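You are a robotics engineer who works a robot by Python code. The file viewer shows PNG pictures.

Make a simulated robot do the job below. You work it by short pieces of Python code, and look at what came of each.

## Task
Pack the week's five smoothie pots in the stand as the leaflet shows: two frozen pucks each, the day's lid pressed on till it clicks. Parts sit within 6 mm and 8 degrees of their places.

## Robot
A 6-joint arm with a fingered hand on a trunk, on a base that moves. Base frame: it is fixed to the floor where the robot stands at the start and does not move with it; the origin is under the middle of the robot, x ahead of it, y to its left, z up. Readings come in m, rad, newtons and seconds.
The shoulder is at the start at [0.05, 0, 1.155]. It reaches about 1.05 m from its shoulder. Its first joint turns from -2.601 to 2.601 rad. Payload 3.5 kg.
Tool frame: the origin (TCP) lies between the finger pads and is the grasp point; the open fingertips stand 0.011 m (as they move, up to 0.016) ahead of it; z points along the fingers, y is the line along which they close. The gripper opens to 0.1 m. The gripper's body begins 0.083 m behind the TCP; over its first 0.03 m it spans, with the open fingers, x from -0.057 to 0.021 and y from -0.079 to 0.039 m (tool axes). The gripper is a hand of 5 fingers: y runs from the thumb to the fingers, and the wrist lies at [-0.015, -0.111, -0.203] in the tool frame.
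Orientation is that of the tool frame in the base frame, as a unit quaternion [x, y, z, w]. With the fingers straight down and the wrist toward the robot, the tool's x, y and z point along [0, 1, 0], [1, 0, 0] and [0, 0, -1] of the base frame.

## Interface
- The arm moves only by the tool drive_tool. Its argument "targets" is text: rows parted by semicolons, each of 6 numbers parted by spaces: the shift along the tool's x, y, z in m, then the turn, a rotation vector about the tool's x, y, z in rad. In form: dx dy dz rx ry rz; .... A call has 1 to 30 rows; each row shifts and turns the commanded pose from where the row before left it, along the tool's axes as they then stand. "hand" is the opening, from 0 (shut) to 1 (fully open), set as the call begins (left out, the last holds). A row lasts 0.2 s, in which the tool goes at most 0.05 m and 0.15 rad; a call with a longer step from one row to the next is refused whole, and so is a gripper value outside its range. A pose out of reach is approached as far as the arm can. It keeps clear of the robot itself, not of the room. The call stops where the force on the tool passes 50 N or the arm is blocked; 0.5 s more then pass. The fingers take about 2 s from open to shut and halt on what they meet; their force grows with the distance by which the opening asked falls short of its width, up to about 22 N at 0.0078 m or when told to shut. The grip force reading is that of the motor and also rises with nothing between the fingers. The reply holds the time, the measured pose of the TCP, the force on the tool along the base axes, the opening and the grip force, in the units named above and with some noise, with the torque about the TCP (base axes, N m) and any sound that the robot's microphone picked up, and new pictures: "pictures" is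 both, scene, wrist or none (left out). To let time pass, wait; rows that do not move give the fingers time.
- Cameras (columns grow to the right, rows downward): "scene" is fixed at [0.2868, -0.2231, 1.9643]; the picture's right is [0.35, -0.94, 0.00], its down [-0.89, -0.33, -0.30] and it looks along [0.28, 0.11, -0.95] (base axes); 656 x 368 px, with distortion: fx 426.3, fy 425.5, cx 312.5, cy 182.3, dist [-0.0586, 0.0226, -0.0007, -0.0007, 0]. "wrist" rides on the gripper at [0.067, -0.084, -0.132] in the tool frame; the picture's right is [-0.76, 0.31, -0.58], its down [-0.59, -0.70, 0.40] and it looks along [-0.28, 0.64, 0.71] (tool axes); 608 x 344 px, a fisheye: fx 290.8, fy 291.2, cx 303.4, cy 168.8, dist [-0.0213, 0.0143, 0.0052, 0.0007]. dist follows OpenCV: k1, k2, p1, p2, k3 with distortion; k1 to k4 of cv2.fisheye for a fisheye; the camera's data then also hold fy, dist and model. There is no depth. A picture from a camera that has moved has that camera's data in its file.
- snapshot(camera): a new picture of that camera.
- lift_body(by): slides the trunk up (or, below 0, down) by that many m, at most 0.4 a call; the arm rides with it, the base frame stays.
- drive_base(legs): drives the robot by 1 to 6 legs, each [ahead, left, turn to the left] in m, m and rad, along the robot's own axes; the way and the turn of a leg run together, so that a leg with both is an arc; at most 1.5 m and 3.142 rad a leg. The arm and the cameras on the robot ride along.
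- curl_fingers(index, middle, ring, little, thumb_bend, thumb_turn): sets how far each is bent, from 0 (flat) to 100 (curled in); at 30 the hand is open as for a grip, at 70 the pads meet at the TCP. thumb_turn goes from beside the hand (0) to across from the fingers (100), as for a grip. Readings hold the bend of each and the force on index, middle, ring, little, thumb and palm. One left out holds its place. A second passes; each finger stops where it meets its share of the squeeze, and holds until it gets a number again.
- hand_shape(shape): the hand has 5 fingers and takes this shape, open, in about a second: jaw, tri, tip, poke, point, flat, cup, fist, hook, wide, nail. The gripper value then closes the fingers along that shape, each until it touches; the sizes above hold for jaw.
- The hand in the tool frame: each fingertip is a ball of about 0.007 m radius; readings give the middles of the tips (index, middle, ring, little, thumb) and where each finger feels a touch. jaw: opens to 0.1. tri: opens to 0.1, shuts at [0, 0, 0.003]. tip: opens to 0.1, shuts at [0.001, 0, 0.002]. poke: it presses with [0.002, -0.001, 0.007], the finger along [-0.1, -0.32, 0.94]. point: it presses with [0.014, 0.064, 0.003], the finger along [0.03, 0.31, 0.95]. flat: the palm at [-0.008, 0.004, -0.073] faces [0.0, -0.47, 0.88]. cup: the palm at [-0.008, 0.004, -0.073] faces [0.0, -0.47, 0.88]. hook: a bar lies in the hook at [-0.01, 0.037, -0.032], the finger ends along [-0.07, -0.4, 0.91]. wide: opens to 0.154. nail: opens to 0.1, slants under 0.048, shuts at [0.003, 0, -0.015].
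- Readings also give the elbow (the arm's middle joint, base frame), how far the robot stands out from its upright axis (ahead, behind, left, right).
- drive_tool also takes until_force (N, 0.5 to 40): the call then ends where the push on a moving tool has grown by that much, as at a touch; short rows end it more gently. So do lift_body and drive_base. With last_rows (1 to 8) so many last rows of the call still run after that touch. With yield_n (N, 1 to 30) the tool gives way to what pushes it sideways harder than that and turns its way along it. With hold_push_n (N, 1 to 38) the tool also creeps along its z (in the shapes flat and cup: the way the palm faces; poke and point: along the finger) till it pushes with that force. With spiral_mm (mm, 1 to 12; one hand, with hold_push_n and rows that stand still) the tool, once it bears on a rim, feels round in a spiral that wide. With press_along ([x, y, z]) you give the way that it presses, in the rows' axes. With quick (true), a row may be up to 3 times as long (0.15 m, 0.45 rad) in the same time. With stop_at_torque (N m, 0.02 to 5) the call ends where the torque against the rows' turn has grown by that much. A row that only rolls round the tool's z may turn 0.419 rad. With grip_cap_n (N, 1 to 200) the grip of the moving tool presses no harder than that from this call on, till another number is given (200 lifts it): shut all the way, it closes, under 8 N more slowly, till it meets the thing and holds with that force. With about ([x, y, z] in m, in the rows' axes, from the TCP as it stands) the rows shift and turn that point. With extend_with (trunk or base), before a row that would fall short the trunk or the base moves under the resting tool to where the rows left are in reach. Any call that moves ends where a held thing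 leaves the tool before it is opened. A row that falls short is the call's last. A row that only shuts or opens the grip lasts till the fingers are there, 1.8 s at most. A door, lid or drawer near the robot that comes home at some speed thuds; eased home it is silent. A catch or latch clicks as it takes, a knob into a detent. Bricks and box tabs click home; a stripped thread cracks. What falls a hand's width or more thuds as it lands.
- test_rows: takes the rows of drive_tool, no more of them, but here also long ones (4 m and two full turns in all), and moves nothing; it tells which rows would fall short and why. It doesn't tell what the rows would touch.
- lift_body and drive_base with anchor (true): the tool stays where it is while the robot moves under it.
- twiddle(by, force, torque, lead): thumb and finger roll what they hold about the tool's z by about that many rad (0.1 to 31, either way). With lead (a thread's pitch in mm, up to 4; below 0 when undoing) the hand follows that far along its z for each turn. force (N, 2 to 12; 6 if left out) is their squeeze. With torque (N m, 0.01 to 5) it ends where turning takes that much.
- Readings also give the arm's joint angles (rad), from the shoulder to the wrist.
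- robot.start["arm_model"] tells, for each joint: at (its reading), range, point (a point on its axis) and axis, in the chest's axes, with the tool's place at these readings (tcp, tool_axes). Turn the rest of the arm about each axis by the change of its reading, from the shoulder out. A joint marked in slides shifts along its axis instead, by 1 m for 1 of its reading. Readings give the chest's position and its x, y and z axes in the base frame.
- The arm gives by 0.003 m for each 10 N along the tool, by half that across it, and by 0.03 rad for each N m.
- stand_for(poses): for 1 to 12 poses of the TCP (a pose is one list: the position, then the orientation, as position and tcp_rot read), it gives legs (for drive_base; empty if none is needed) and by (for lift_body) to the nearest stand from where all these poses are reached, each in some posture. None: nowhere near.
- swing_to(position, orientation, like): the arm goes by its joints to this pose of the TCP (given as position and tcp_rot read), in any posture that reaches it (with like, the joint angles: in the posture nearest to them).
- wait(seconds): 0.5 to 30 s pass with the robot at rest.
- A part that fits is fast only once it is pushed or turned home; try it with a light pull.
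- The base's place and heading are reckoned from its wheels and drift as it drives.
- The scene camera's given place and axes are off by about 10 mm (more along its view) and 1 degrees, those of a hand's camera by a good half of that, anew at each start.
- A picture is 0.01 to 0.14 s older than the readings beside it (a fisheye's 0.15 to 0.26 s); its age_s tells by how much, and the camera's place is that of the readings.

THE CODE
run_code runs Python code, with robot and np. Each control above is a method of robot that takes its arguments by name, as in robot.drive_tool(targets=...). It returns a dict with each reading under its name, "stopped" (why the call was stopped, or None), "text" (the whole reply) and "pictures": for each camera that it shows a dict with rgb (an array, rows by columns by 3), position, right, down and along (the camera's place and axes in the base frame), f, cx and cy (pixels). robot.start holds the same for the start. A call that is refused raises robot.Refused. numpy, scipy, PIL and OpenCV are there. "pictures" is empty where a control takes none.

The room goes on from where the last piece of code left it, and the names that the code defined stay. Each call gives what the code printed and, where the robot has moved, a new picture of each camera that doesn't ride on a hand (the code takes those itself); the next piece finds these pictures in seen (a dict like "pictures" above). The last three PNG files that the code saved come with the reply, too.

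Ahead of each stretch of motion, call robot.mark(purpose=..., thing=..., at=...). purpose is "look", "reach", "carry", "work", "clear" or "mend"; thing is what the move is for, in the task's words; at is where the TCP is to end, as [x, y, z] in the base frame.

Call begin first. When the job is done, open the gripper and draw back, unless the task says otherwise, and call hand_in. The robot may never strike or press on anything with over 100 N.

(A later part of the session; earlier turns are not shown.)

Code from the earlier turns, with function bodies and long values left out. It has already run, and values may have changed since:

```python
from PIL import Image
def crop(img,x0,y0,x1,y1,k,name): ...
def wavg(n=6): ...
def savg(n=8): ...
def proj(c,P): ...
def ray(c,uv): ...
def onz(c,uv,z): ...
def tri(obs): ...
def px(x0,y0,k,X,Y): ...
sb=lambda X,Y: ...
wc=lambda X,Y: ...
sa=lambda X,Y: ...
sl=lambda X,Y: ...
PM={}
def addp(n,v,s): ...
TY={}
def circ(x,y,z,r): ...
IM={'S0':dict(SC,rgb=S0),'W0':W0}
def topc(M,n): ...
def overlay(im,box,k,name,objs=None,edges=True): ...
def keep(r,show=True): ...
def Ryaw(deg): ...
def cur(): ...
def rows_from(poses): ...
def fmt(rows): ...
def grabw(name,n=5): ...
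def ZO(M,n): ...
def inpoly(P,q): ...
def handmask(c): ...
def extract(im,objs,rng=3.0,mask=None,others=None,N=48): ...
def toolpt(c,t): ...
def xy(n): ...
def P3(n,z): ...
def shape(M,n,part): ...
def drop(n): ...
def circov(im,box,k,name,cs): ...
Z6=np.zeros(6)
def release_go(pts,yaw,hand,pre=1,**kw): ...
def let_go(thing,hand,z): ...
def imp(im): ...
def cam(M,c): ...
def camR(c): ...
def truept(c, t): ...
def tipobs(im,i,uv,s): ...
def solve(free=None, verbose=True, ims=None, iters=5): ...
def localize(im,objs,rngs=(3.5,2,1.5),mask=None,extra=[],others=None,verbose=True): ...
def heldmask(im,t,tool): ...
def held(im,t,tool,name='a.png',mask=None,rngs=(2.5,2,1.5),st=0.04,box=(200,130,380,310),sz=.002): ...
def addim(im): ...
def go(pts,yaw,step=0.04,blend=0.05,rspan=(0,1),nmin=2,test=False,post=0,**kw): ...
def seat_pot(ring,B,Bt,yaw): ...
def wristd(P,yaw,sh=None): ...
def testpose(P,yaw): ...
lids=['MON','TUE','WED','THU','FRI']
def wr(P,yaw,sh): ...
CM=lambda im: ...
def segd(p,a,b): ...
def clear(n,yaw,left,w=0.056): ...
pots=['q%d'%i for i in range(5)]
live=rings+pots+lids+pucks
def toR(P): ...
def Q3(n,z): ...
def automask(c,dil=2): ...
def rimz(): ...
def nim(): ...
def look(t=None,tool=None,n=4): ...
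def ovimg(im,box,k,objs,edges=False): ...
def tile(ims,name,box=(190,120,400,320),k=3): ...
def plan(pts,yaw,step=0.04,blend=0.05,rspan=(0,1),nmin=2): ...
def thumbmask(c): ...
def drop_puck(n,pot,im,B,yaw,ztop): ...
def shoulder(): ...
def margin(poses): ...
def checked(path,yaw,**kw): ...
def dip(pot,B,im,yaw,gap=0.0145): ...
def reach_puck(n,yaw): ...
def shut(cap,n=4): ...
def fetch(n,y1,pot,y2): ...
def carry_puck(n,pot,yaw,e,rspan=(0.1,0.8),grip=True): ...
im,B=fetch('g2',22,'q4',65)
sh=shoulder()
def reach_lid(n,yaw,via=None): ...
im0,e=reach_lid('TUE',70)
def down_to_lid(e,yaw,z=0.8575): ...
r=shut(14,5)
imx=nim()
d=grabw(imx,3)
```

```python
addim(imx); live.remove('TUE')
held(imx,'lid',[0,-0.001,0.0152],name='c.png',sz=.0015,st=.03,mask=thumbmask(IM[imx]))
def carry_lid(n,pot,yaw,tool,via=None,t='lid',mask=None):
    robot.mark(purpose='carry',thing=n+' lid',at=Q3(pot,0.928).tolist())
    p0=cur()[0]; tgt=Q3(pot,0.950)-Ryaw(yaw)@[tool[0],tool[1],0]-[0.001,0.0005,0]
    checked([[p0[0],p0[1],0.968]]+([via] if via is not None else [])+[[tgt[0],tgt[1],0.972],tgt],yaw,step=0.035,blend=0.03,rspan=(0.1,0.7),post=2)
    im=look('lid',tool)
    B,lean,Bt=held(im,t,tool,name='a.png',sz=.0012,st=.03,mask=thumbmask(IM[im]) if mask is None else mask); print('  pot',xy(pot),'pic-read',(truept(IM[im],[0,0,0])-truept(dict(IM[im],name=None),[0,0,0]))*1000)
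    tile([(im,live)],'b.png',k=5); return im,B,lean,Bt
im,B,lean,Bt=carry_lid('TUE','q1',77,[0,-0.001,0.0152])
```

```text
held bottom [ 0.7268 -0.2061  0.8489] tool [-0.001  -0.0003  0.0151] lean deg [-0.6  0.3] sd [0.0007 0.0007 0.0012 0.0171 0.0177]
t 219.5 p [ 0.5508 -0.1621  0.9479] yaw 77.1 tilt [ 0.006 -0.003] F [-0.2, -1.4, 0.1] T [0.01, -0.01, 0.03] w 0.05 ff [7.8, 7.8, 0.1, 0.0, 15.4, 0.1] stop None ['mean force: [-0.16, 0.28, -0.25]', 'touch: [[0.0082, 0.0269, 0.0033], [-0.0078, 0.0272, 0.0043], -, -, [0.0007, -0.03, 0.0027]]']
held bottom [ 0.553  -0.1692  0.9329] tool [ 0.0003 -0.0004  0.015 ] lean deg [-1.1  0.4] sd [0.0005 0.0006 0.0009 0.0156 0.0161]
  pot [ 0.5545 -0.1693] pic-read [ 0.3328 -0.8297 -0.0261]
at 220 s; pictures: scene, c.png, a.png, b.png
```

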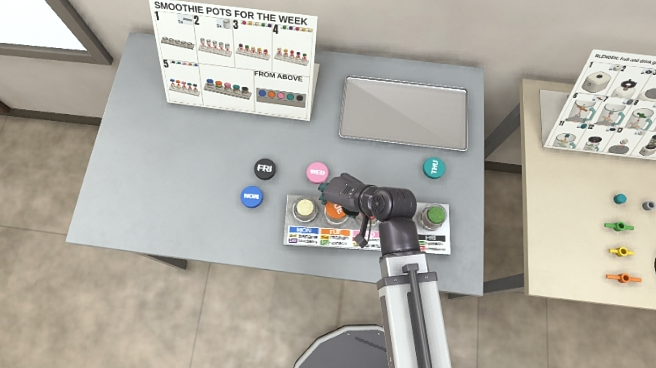

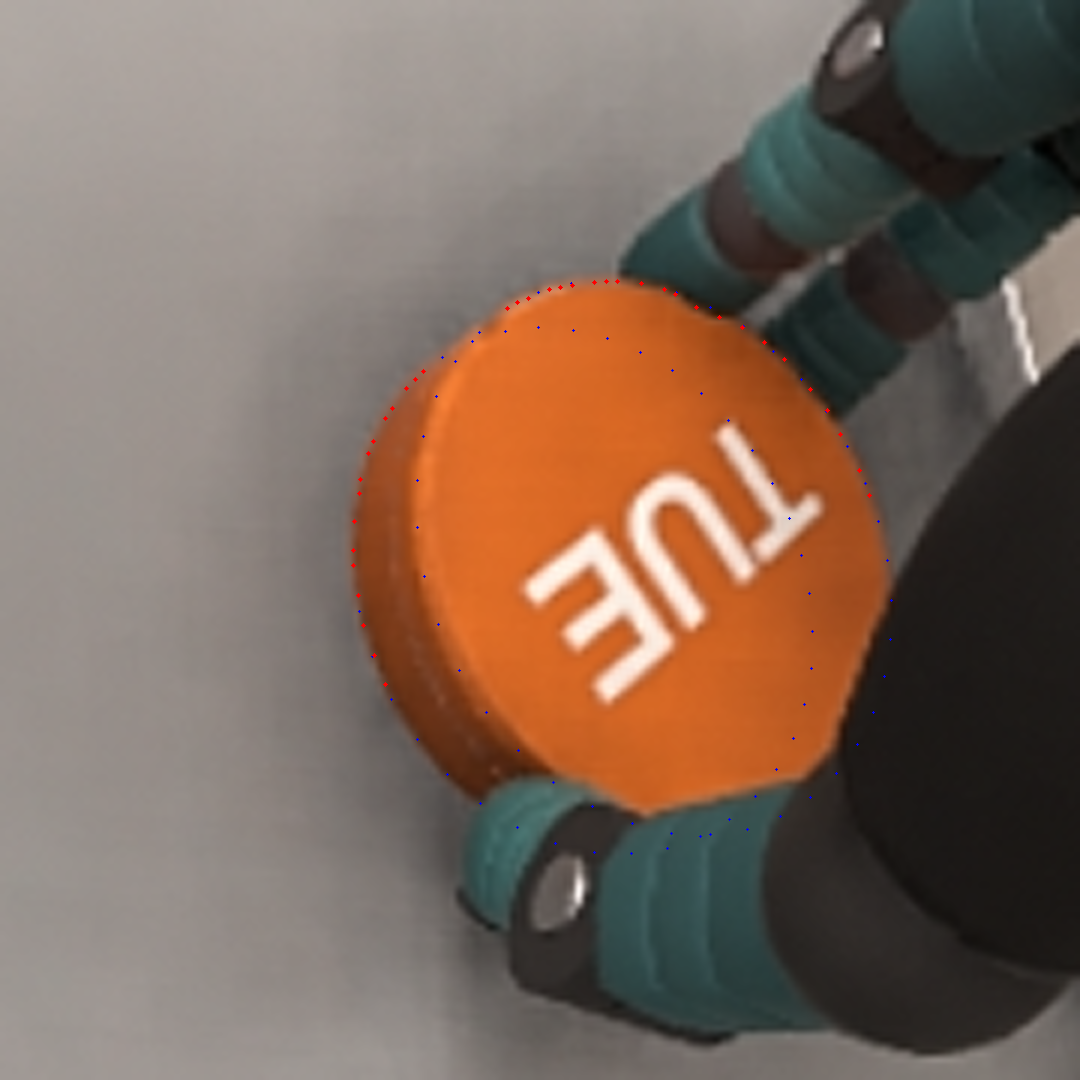

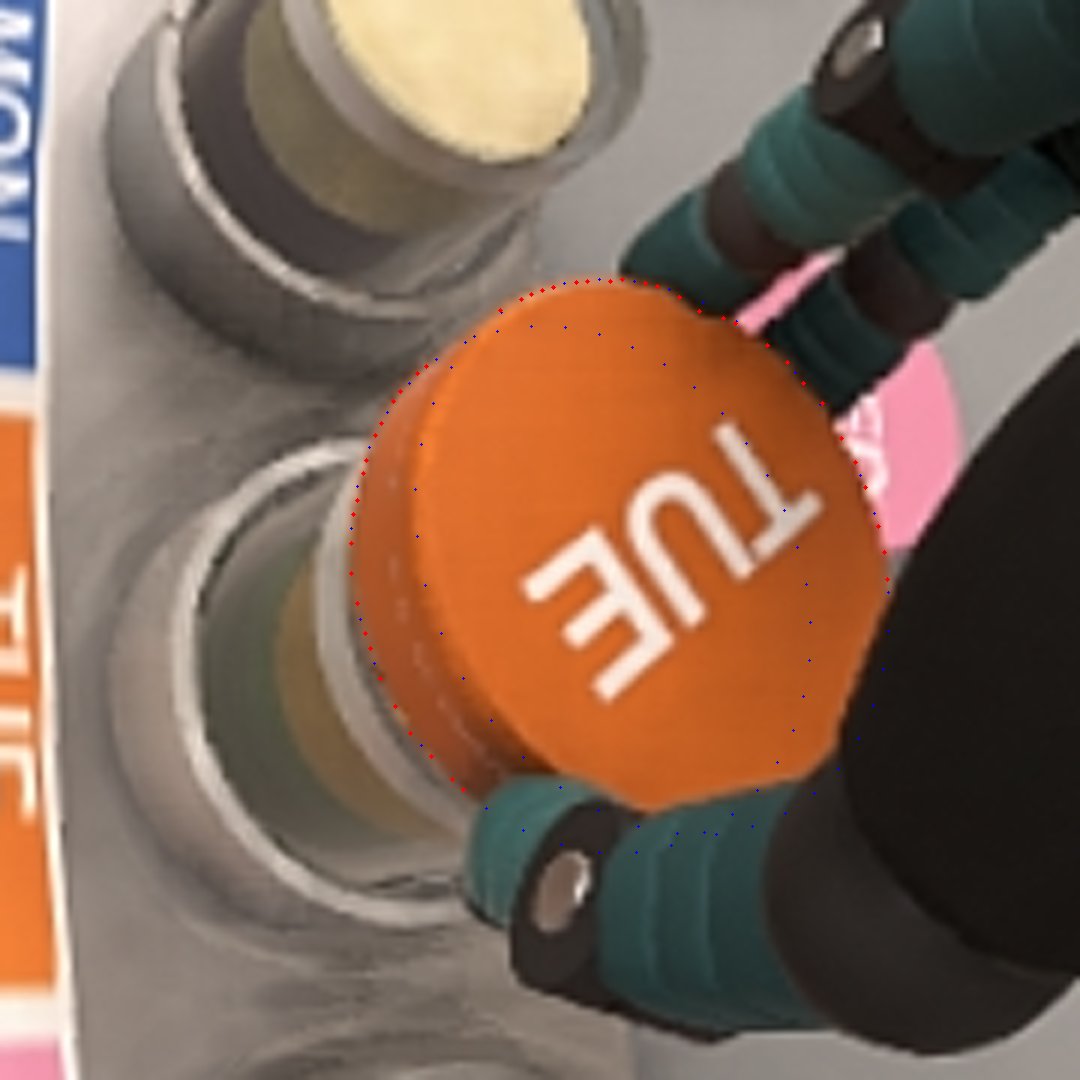

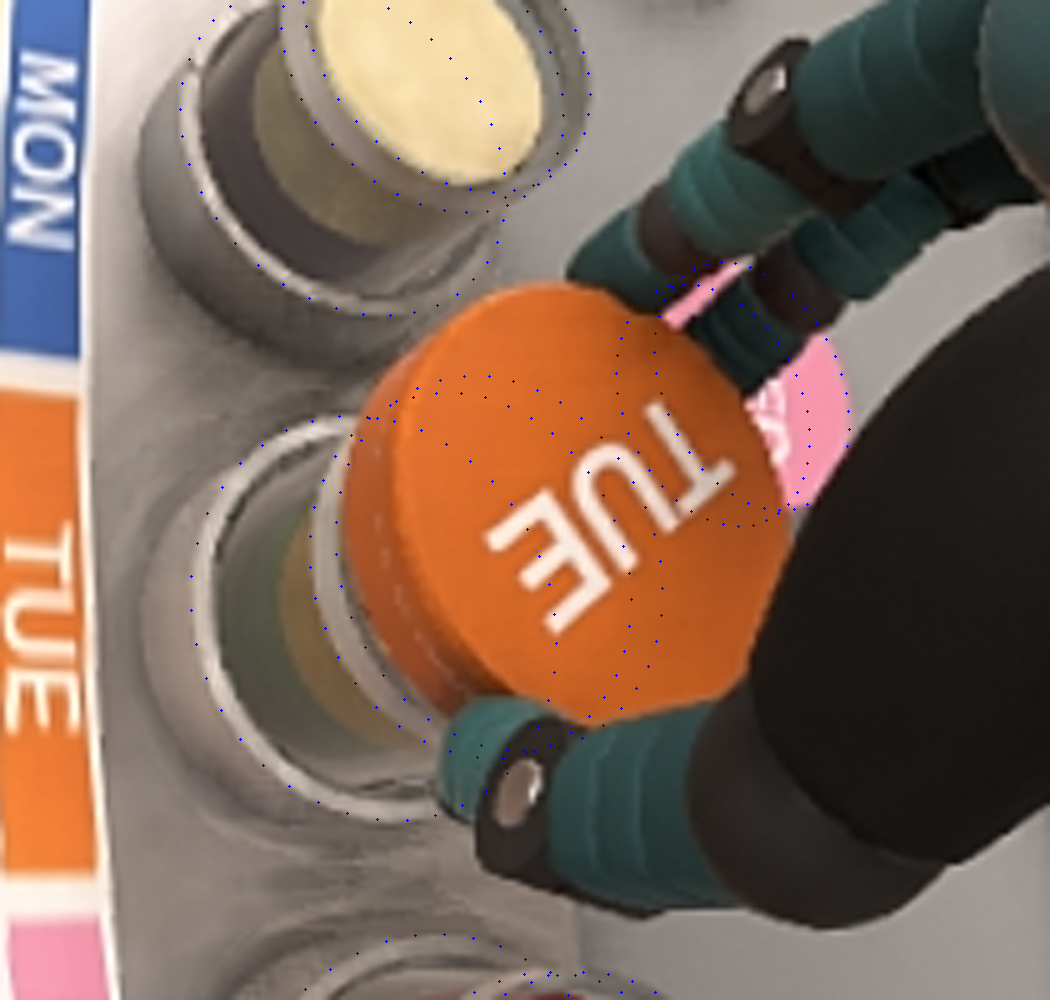

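```python
def set_lid(pot,B,yaw,f=4,z=0.920):
    p0=cur()[0]; dxy=xy(pot)-B[:2]; t=p0[:2]+dxy; print('  shift',dxy*1000)
    return go([[t[0],t[1],p0[2]-0.004],[t[0],t[1],z]],yaw,step=0.003,blend=0.002,until_force=f)
r=set_lid('q1',B,77); print(r['position'][2]-Bt[2],rimz())
im=look('lid',Bt); B1,lean1,Bt1=held(im,'lid',Bt,name='a.png',sz=.0012,st=.03,mask=thumbmask(IM[im])); print(xy('q1'))
```

```text
shift [ 1.5167 -0.1365]
t 221.9 p [ 0.5522 -0.1635  0.9279] yaw 77.1 tilt [ 0.006 -0.001] F [1.3, 0.0, 0.6] T [0.04, -0.02, -0.05] w 0.0499 ff [7.6, 7.1, 0.1, 0.0, 14.0, 0.0] stop stopped in row 10: the force on the tool changed by as much as was asked; the commanded pose now lies on the row's line, as far along as the tool got ['touch: [[0.0086, 0.027, 0.0052], [-0.0083, 0.0269, 0.0039], -, -, [0.0007, -0.0296, 0.003]]', 'heard: snap', "stopped in row 10: the force on the tool changed by as much as was asked; the commanded pose now lies on the row's line, as far along as the tool got"]
0.9129340739318732 0.9215832639742584
held bottom [ 0.5554 -0.1688  0.9127] tool [-0.0002  0.0017  0.0139] lean deg [-1.4 -0.4] sd [0.0005 0.0006 0.0009 0.0159 0.0162]
[ 0.5545 -0.1693]
at 222 s; pictures: scene, a.png
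```

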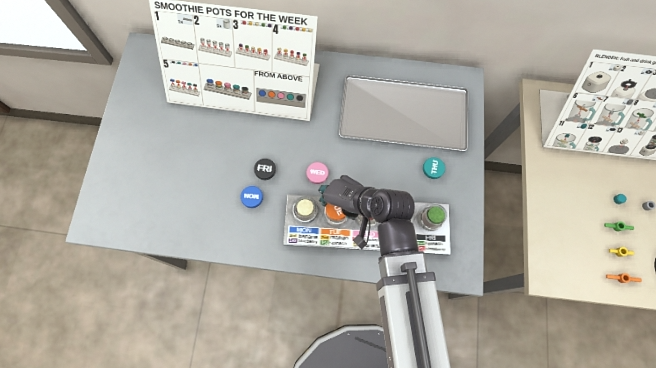

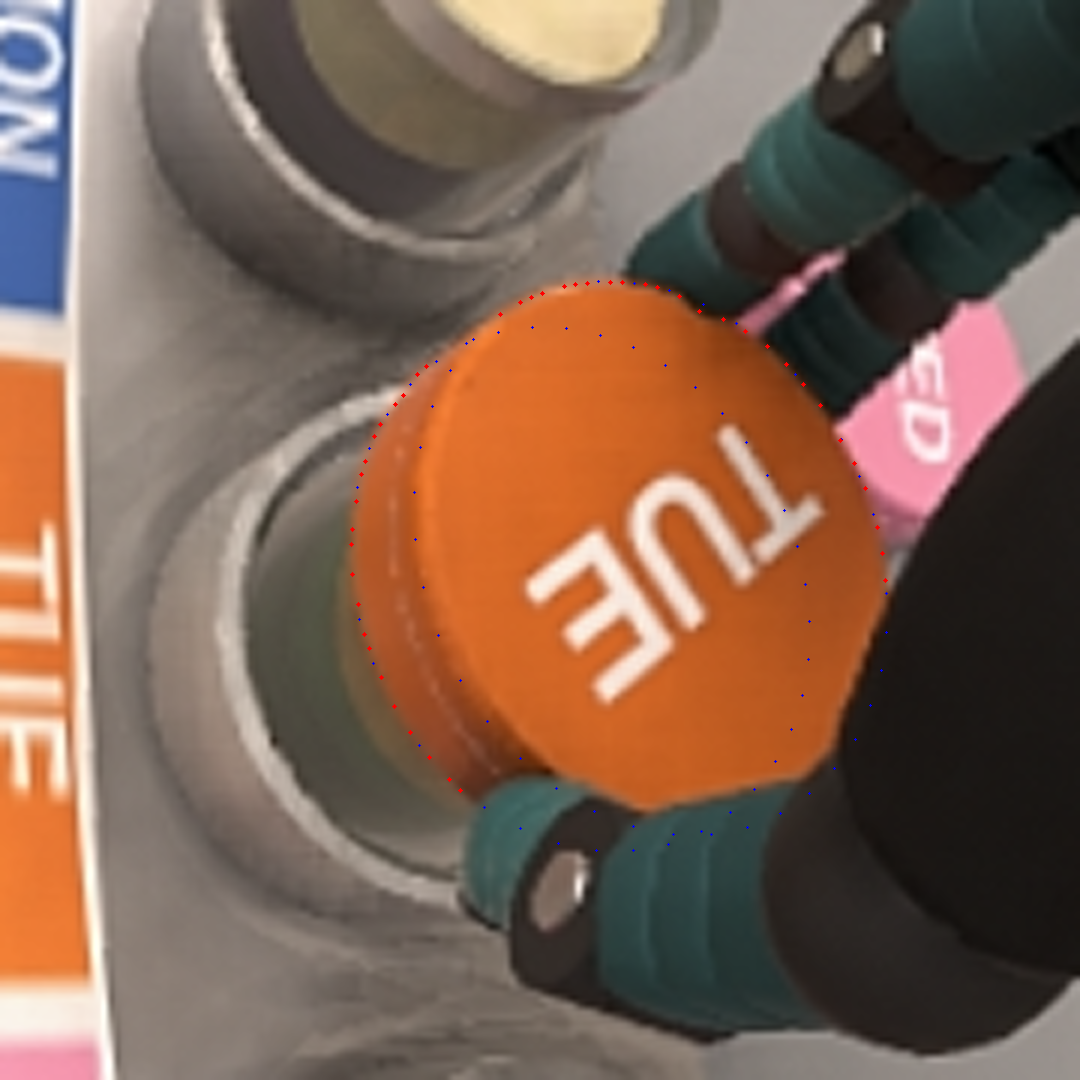

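```python
robot.mark(purpose='work',thing='TUE lid',at=Q3('q1',0.926).tolist())
r=keep(robot.drive_tool(targets=fmt([np.array([0,0,0.001,0,0,0])]*7),until_force=12)); print(r['fingertips'])
im=look('lid',Bt); B1,lean1,Bt1=held(im,'lid',Bt,name='a.png',sz=.0012,st=.03,mask=thumbmask(IM[im])); imP=im
```

```text
t 224.1 p [ 0.5529 -0.163   0.9286] yaw 77.1 tilt [ 0.006 -0.001] F [0.6, 0.0, 3.5] T [0.06, -0.03, -0.02] w 0.0499 ff [8.0, 7.4, 0.0, 0.0, 14.5, 0.0] stop stopped in row 7: the force on the tool changed by as much as was asked; the commanded pose now lies on the row's line, as far along as the tool got ['touch: [[0.0089, 0.0271, 0.004], [-0.0075, 0.0275, 0.0048], -, -, [0.0011, -0.0297, 0.0026]]', "stopped in row 7: the force on the tool changed by as much as was asked; the commanded pose now lies on the row's line, as far along as the tool got"]
[[0.0091, 0.0311, 0.0032], [-0.009, 0.0312, 0.0035], [-0.0229, -0.0189, -0.0556], [-0.0316, -0.0181, -0.0635], [0.0001, -0.0351, 0.0033]]
held bottom [ 0.5549 -0.1691  0.9129] tool [0.0016 0.0001 0.0146] lean deg [-1.  -0.2] sd [0.0005 0.0006 0.0009 0.0156 0.0166]
at 224 s; pictures: scene, a.png
```

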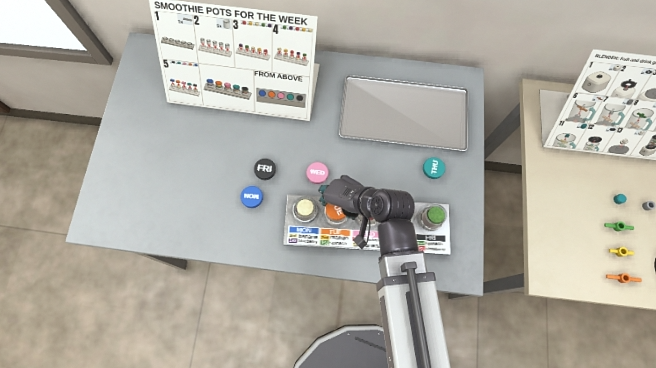

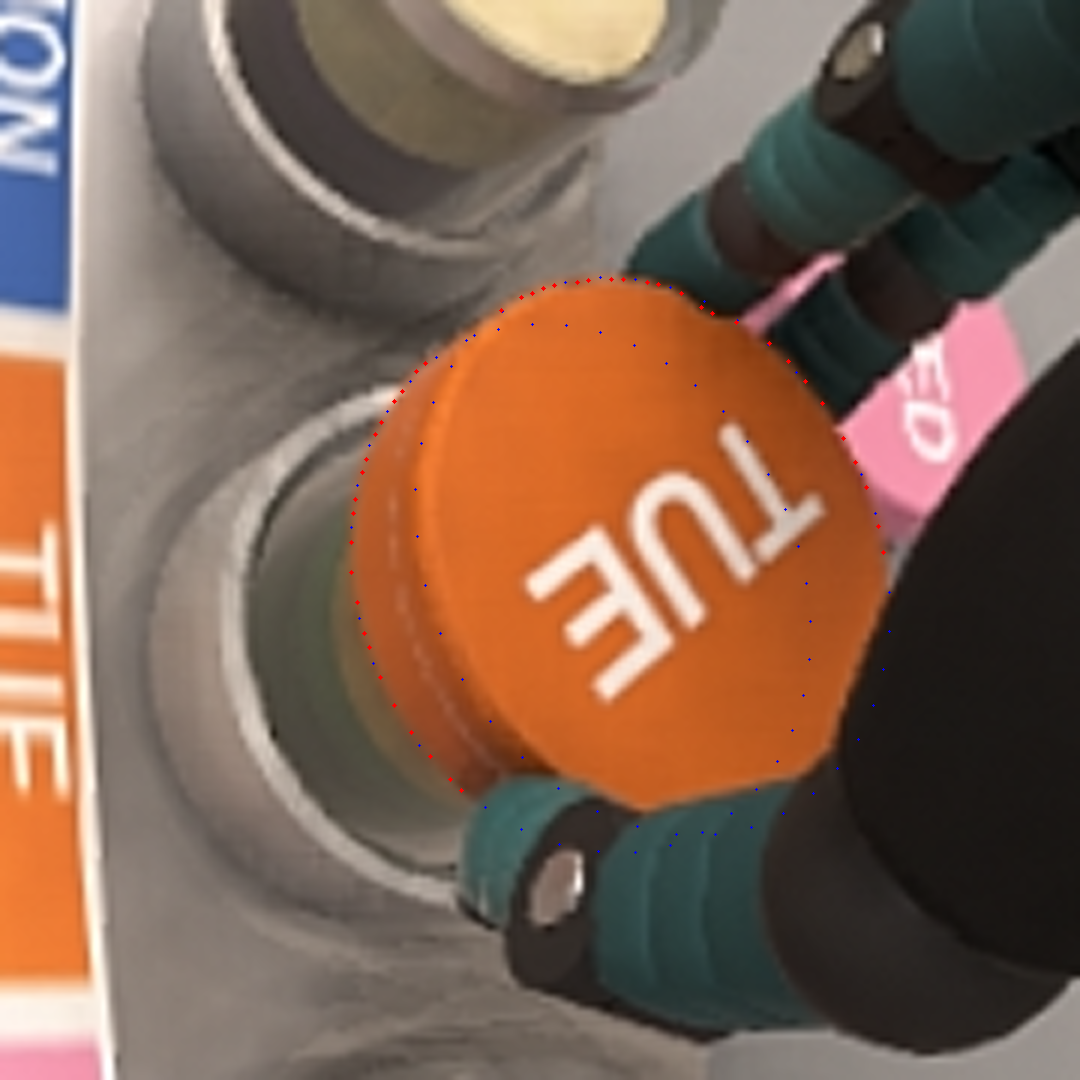

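```python
def pull_check(imA):
    r=keep(robot.drive_tool(targets=fmt([np.array([0,0,-0.002,0,0,0])]*3+[Z6]*2),until_force=5))
    imB=nim(); grabw(imB,4)
    box=(215,180,305,290); k=7
    Image.fromarray(np.concatenate([ovimg(i,box,k,[]) for i in (imA,imB)],1)).save('a.png'); return r,imB
r,imB=pull_check(imP)
```

```text
t 225.2 p [ 0.5532 -0.1638  0.9322] yaw 77.1 tilt [ 0.006 -0.003] F [0.3, 0.0, -0.7] T [0.06, 0.01, -0.01] w 0.0507 ff [7.6, 6.8, 0.0, 0.1, 13.4, 0.0] stop None ['mean force: [-0.24, -0.3, -1.04]', 'touch: [[0.0078, 0.0266, 0.0038], [-0.0067, 0.0265, 0.0047], -, -, [0.0016, -0.03, 0.0029]]']
at 226 s; pictures: scene, a.png
```

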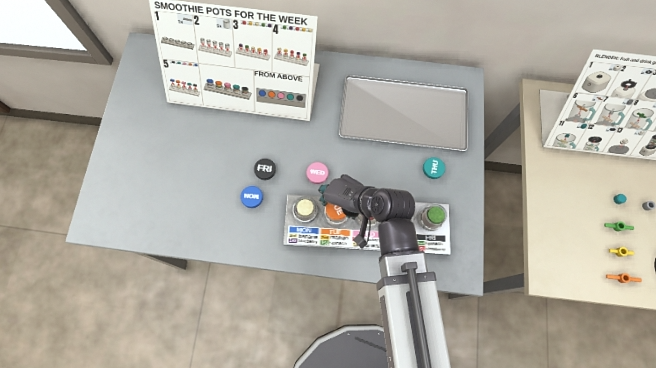

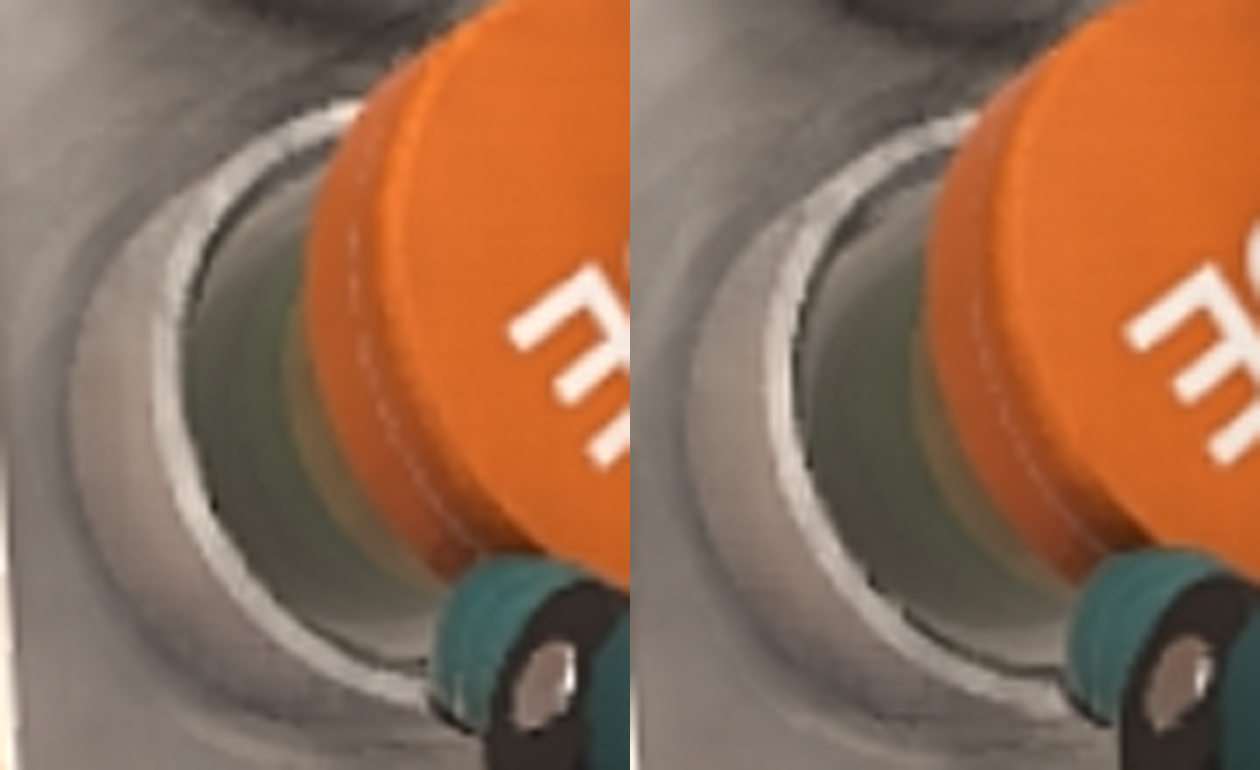

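```python
def set_back(n):
    r=keep(robot.drive_tool(targets=fmt([np.array([0,0,0.002,0,0,0])]*4),until_force=3.5))
    let_go(n+' lid',0.72,0.965); return r
set_back('TUE')
def on_pot(n,pot):
    m=n+'on'; TY[m]='lid'; addp(m+'x',PM[pot+'x'],.001); addp(m+'y',PM[pot+'y'],.001); addp(m+'z',0.913,.001); live.append(m); live.remove(pot); return m
on_pot('TUE','q1')
im0,e=reach_lid('MON',66); tile([(im0,live)],'b.png',k=4)
```

```text
t 227.1 p [ 0.5522 -0.1619  0.9303] yaw 77.1 tilt [ 0.004 -0.   ] F [0.4, 0.4, 1.1] T [0.01, 0.02, 0.02] w 0.0499 ff [7.7, 6.8, 0.0, 0.0, 13.7, 0.1] stop stopped in row 4: the force on the tool changed by as much as was asked; the commanded pose now lies on the row's line, as far along as the tool got ['touch: [[0.0079, 0.0266, 0.0053], [-0.0059, 0.0268, 0.0046], -, -, [0.0, -0.03, 0.0023]]', "stopped in row 4: the force on the tool changed by as much as was asked; the commanded pose now lies on the row's line, as far along as the tool got"]
t 228.8 p [ 0.5521 -0.1622  0.9301] yaw 77.1 tilt [ 0.006 -0.003] F [-0.4, -0.3, -0.3] T [-0.03, 0.0, 0.0] w 0.0732 ff [0.1, 0.1, 0.0, 0.1, 0.1, 0.0] stop None ['mean force: [0.15, -0.03, 0.23]']
t 231.7 p [0.5163 0.0623 0.8735] yaw 65.6 tilt [-0.005  0.005] F [0.4, 0.0, 0.4] T [0.0, 0.01, 0.0] w 0.0749 ff [0.0, 0.1, 0.0, 0.1, 0.1, 0.0] stop None []
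  lid in tool [0.0013 0.0003 0.0245] true z 0.8730569918597771
at 232 s; pictures: scene, b.png
```

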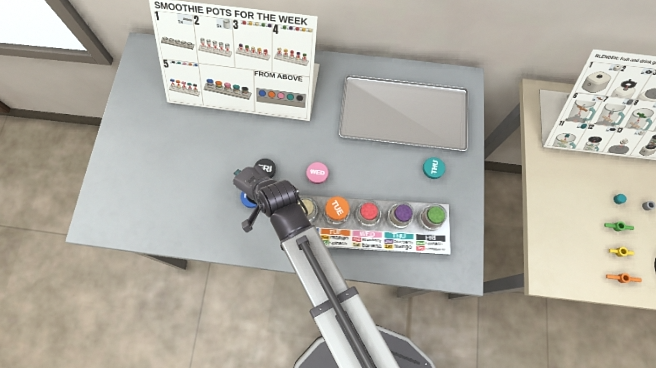

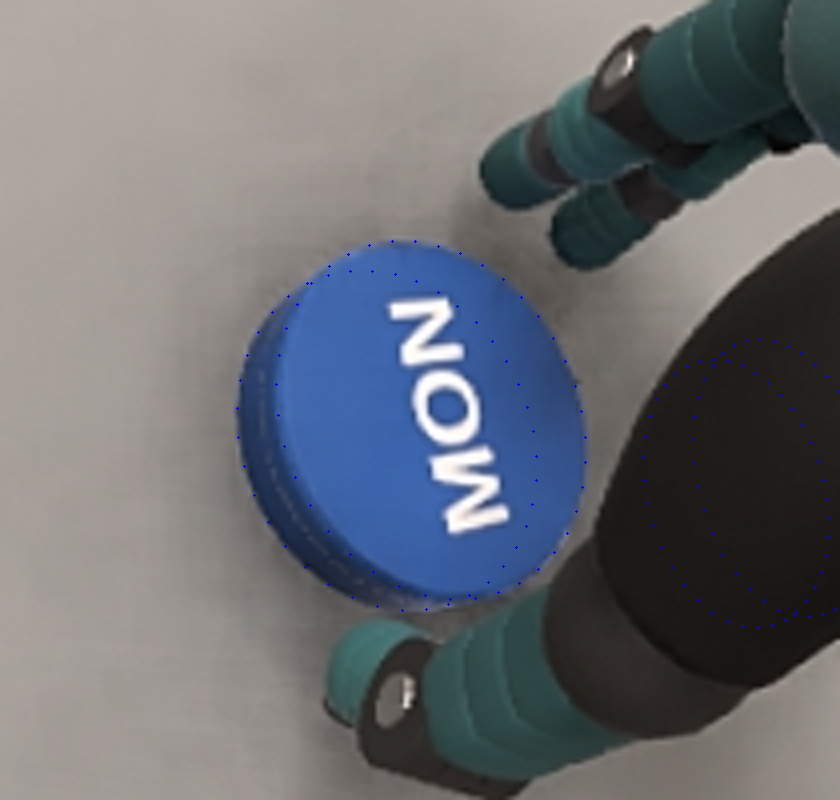

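```python
def down_to_lid(e,yaw,z=0.8575):
    p0=cur()[0]; t=p0+Ryaw(yaw)@[e[0],e[1]+0.0005,0]
    return go([[t[0],t[1],p0[2]-0.004],[t[0],t[1],z]],yaw,step=0.004,blend=0.002,until_force=2.5)
def grip_lid(n,e,yaw):
    r=down_to_lid(e,yaw); assert r['position'][2]<0.8655
    r=shut(14,5); ft=np.array(r['fingertips']); ff=r['finger forces']
    assert abs(ft[0,1]-ft[1,1])<0.004 and min(ff[0],ff[1])>1,'uneven grip'
    live.remove(n)
    return np.array([0,((ft[0,1]+ft[1,1])/2+ft[4,1])/2+0.0015,r['position'][2]-0.8489])
tool=grip_lid('MON',e,66); print(tool)
im,B,lean,Bt=carry_lid('MON','q0',66,tool)
```

```text
t 233.4 p [0.5164 0.0639 0.862 ] yaw 65.7 tilt [-0.005  0.003] F [0.7, 0.5, 0.5] T [0.01, 0.02, 0.01] w 0.0751 ff [0.0, 0.0, 0.0, 0.1, 0.9, 0.0] stop stopped in row 6: the force on the tool changed by as much as was asked; the commanded pose now lies on the row's line, as far along as the tool got ['touch: [-, -, -, -, [0.003, -0.0489, 0.012]]', "stopped in row 6: the force on the tool changed by as much as was asked; the commanded pose now lies on the row's line, as far along as the tool got"]
t 235.5 p [0.5163 0.0639 0.8624] yaw 65.7 tilt [-0.005  0.003] F [0.0, 0.6, 2.6] T [-0.02, 0.01, 0.0] w 0.0502 ff [5.9, 7.4, 0.0, 0.1, 15.2, 0.0] stop None ['mean force: [-0.17, -0.32, 1.93]', 'touch: [[0.0083, 0.027, 0.0043], [-0.0078, 0.0263, 0.0038], -, -, [0.0009, -0.0309, 0.0042]]']
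  grip 14.0 [0.0078, 0.032, 0.0043] [-0.0109, 0.031, 0.0037] [0.0005, -0.0347, 0.0033]
[ 0.     -0.0001  0.0135]
t 238.4 p [ 0.5261 -0.0864  0.9496] yaw 66.3 tilt [ 0.005 -0.007] F [-0.1, 0.1, -0.2] T [-0.03, 0.01, 0.0] w 0.0496 ff [6.5, 8.1, 0.0, 0.0, 14.7, 0.0] stop None ['mean force: [0.21, 0.14, -0.22]', 'touch: [[0.0084, 0.0264, 0.0041], [-0.0085, 0.0274, 0.0038], -, -, [0.0, -0.0299, 0.004]]']
held bottom [ 0.5291 -0.0925  0.9356] tool [0.0001 0.0002 0.0132] lean deg [-0.4 -1. ] sd [0.0006 0.0005 0.0009 0.0155 0.0168]
  pot [ 0.5297 -0.0918] pic-read [ 0.2232 -0.4754 -0.7576]
at 238 s; pictures: scene, a.png, b.png
```

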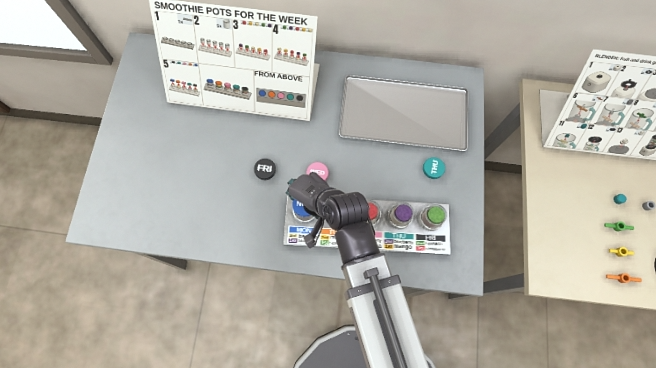

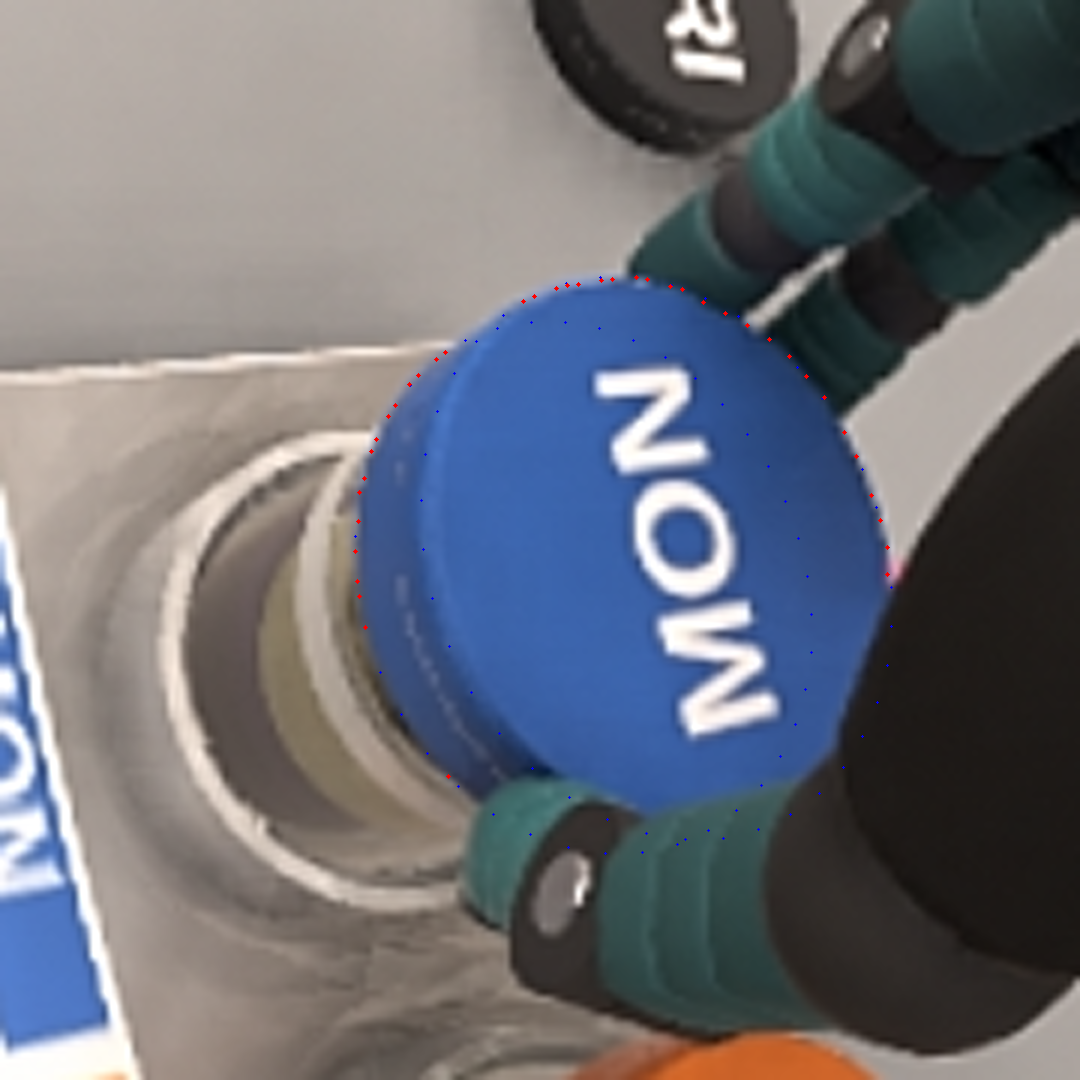

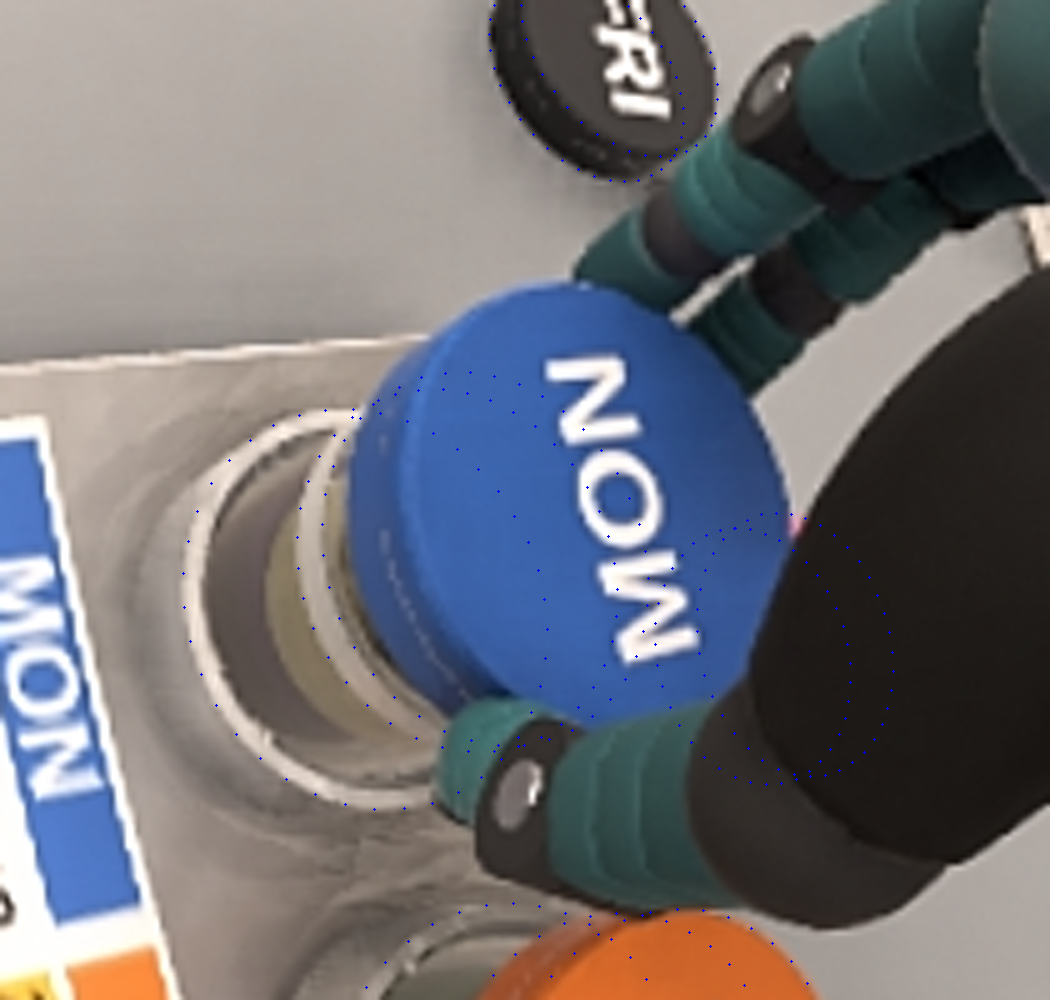

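```python
def press_lid(n,pot,B,Bt,yaw):
    robot.mark(purpose='work',thing=n+' lid',at=Q3(pot,0.927).tolist())
    r=set_lid(pot,B,yaw,f=10,z=0.917); print('  bottom',r['position'][2]-Bt[2])
    assert 'heard' in r['text'],'no click'
    imA=nim(); grabw(imA,4)
    r,imB=pull_check(imA); return r
r=press_lid('MON','q0',B,Bt,66)
```

```text
shift [0.5885 0.6645]
t 241.3 p [ 0.5273 -0.0851  0.9271] yaw 66.1 tilt [0.    0.002] F [-0.7, 0.5, 4.2] T [-0.04, 0.02, 0.0] w 0.0499 ff [6.9, 8.8, 0.1, 0.1, 16.2, 0.0] stop stopped in row 12: the force on the tool changed by as much as was asked; the commanded pose now lies on the row's line, as far along as the tool got ['touch: [[0.0082, 0.0266, 0.0043], [-0.008, 0.0264, 0.004], -, -, [-0.0012, -0.0303, 0.0045]]', 'heard: snap', "stopped in row 12: the force on the tool changed by as much as was asked; the commanded pose now lies on the row's line, as far along as the tool got"]
  bottom 0.9138987696476158
t 242.4 p [ 0.5269 -0.0849  0.9321] yaw 66.2 tilt [0.004 0.001] F [0.5, 0.1, -0.4] T [0.0, 0.02, 0.0] w 0.0497 ff [6.7, 8.1, 0.0, 0.0, 14.8, 0.0] stop None ['mean force: [0.42, -0.02, -1.12]', 'touch: [[0.0078, 0.0262, 0.0043], [-0.0084, 0.0263, 0.0041], -, -, [0.0001, -0.0306, 0.0036]]']
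at 242 s; pictures: scene, a.png
```

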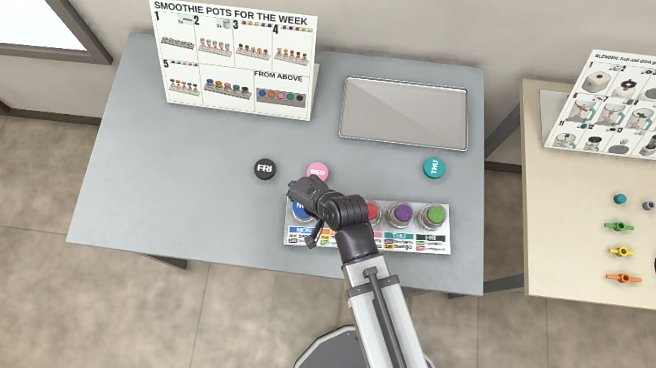

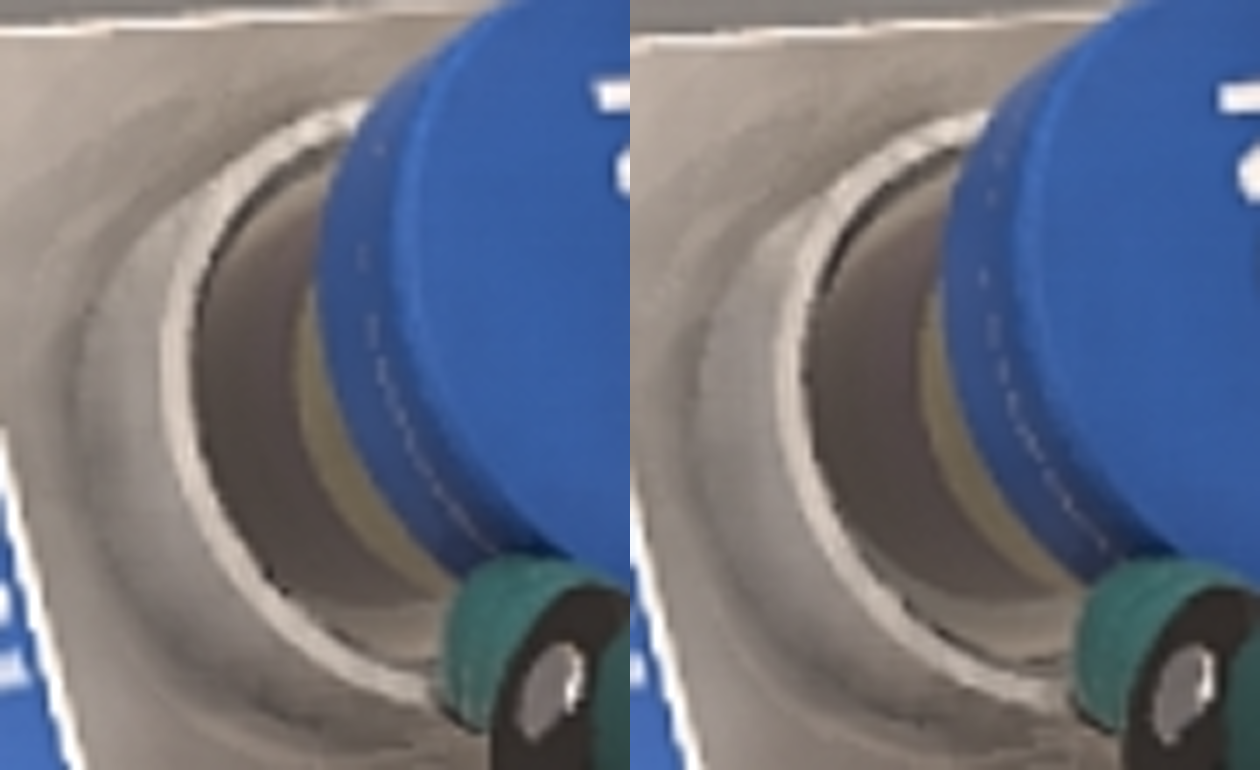

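```python
set_back('MON'); on_pot('MON','q0')
im0,e=reach_lid('WED',74); tile([(im0,live)],'c.png',k=3); assert np.abs(e[:2]).max()<0.005
tool=grip_lid('WED',e,74); print(tool)
im,B,lean,Bt=carry_lid('WED','q2',79,tool)
```

```text
t 243.9 p [ 0.5262 -0.0849  0.9266] yaw 66.1 tilt [ 0.002 -0.   ] F [1.0, -0.9, 1.9] T [-0.02, -0.04, -0.05] w 0.0497 ff [6.8, 8.9, 0.0, 0.2, 15.5, 0.0] stop stopped in row 4: the force on the tool changed by as much as was asked; the commanded pose now lies on the row's line, as far along as the tool got ['touch: [[0.0082, 0.0274, 0.0048], [-0.0081, 0.0275, 0.0039], -, -, [-0.0004, -0.03, 0.0034]]', "stopped in row 4: the force on the tool changed by as much as was asked; the commanded pose now lies on the row's line, as far along as the tool got"]
t 245.6 p [ 0.5258 -0.0848  0.9262] yaw 66.3 tilt [0.003 0.004] F [-0.7, 0.3, -0.8] T [-0.02, -0.02, 0.02] w 0.0724 ff [0.0, 0.1, 0.0, 0.0, 0.1, 0.1] stop None ['mean force: [0.58, -0.13, 0.19]']
t 247.8 p [ 0.6436 -0.0768  0.873 ] yaw 73.7 tilt [-0.006  0.001] F [0.2, 0.0, 0.1] T [0.01, -0.01, 0.01] w 0.0745 ff [0.1, 0.1, 0.1, 0.0, 0.1, 0.0] stop None []
  lid in tool [0.0016 0.0022 0.0246] true z 0.8731866296535544
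t 249.5 p [ 0.6423 -0.0726  0.8618] yaw 73.7 tilt [0.002 0.002] F [0.1, 0.5, 0.9] T [-0.09, 0.01, 0.01] w 0.0746 ff [0.0, 0.0, 0.0, 0.1, 1.4, 0.0] stop stopped in row 6: the force on the tool changed by as much as was asked; the commanded pose now lies on the row's line, as far along as the tool got ['touch: [-, -, -, -, [0.0046, -0.0489, 0.0126]]', "stopped in row 6: the force on the tool changed by as much as was asked; the commanded pose now lies on the row's line, as far along as the tool got"]
t 252.0 p [ 0.642  -0.073   0.8622] yaw 74.1 tilt [ 0.004 -0.001] F [0.6, 0.3, 2.1] T [-0.06, 0.06, 0.0] w 0.0502 ff [6.8, 8.4, 0.1, 0.0, 16.1, 0.0] stop None ['mean force: [-0.03, -0.44, 1.59]', 'touch: [[0.0071, 0.0275, 0.0041], [-0.0076, 0.0263, 0.0043], -, -, [0.0001, -0.0315, 0.0037]]']
  grip 14.0 [0.009, 0.0311, 0.0051] [-0.0077, 0.0308, 0.0038] [0.0003, -0.0358, 0.0029]
[ 0.     -0.0009  0.0133]
t 255.0 p [ 0.5769 -0.2413  0.9497] yaw 78.9 tilt [-0.004 -0.004] F [0.4, -0.5, -0.6] T [0.03, -0.02, -0.01] w 0.0498 ff [6.6, 8.6, 0.0, 0.0, 15.3, 0.0] stop None ['mean force: [0.09, 0.36, -0.53]', 'touch: [[0.007, 0.0274, 0.0039], [-0.0084, 0.0268, 0.0047], -, -, [-0.0001, -0.0311, 0.004]]']
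held bottom [ 0.5787 -0.2488  0.935 ] tool [-0.0003 -0.0014  0.0133] lean deg [-0.1 -0.6] sd [0.0005 0.0006 0.0009 0.0155 0.0164]
  pot [ 0.579  -0.2478] pic-read [ 0.2488  0.113  -1.4071]
at 255 s; pictures: scene, c.png, a.png, b.png
```

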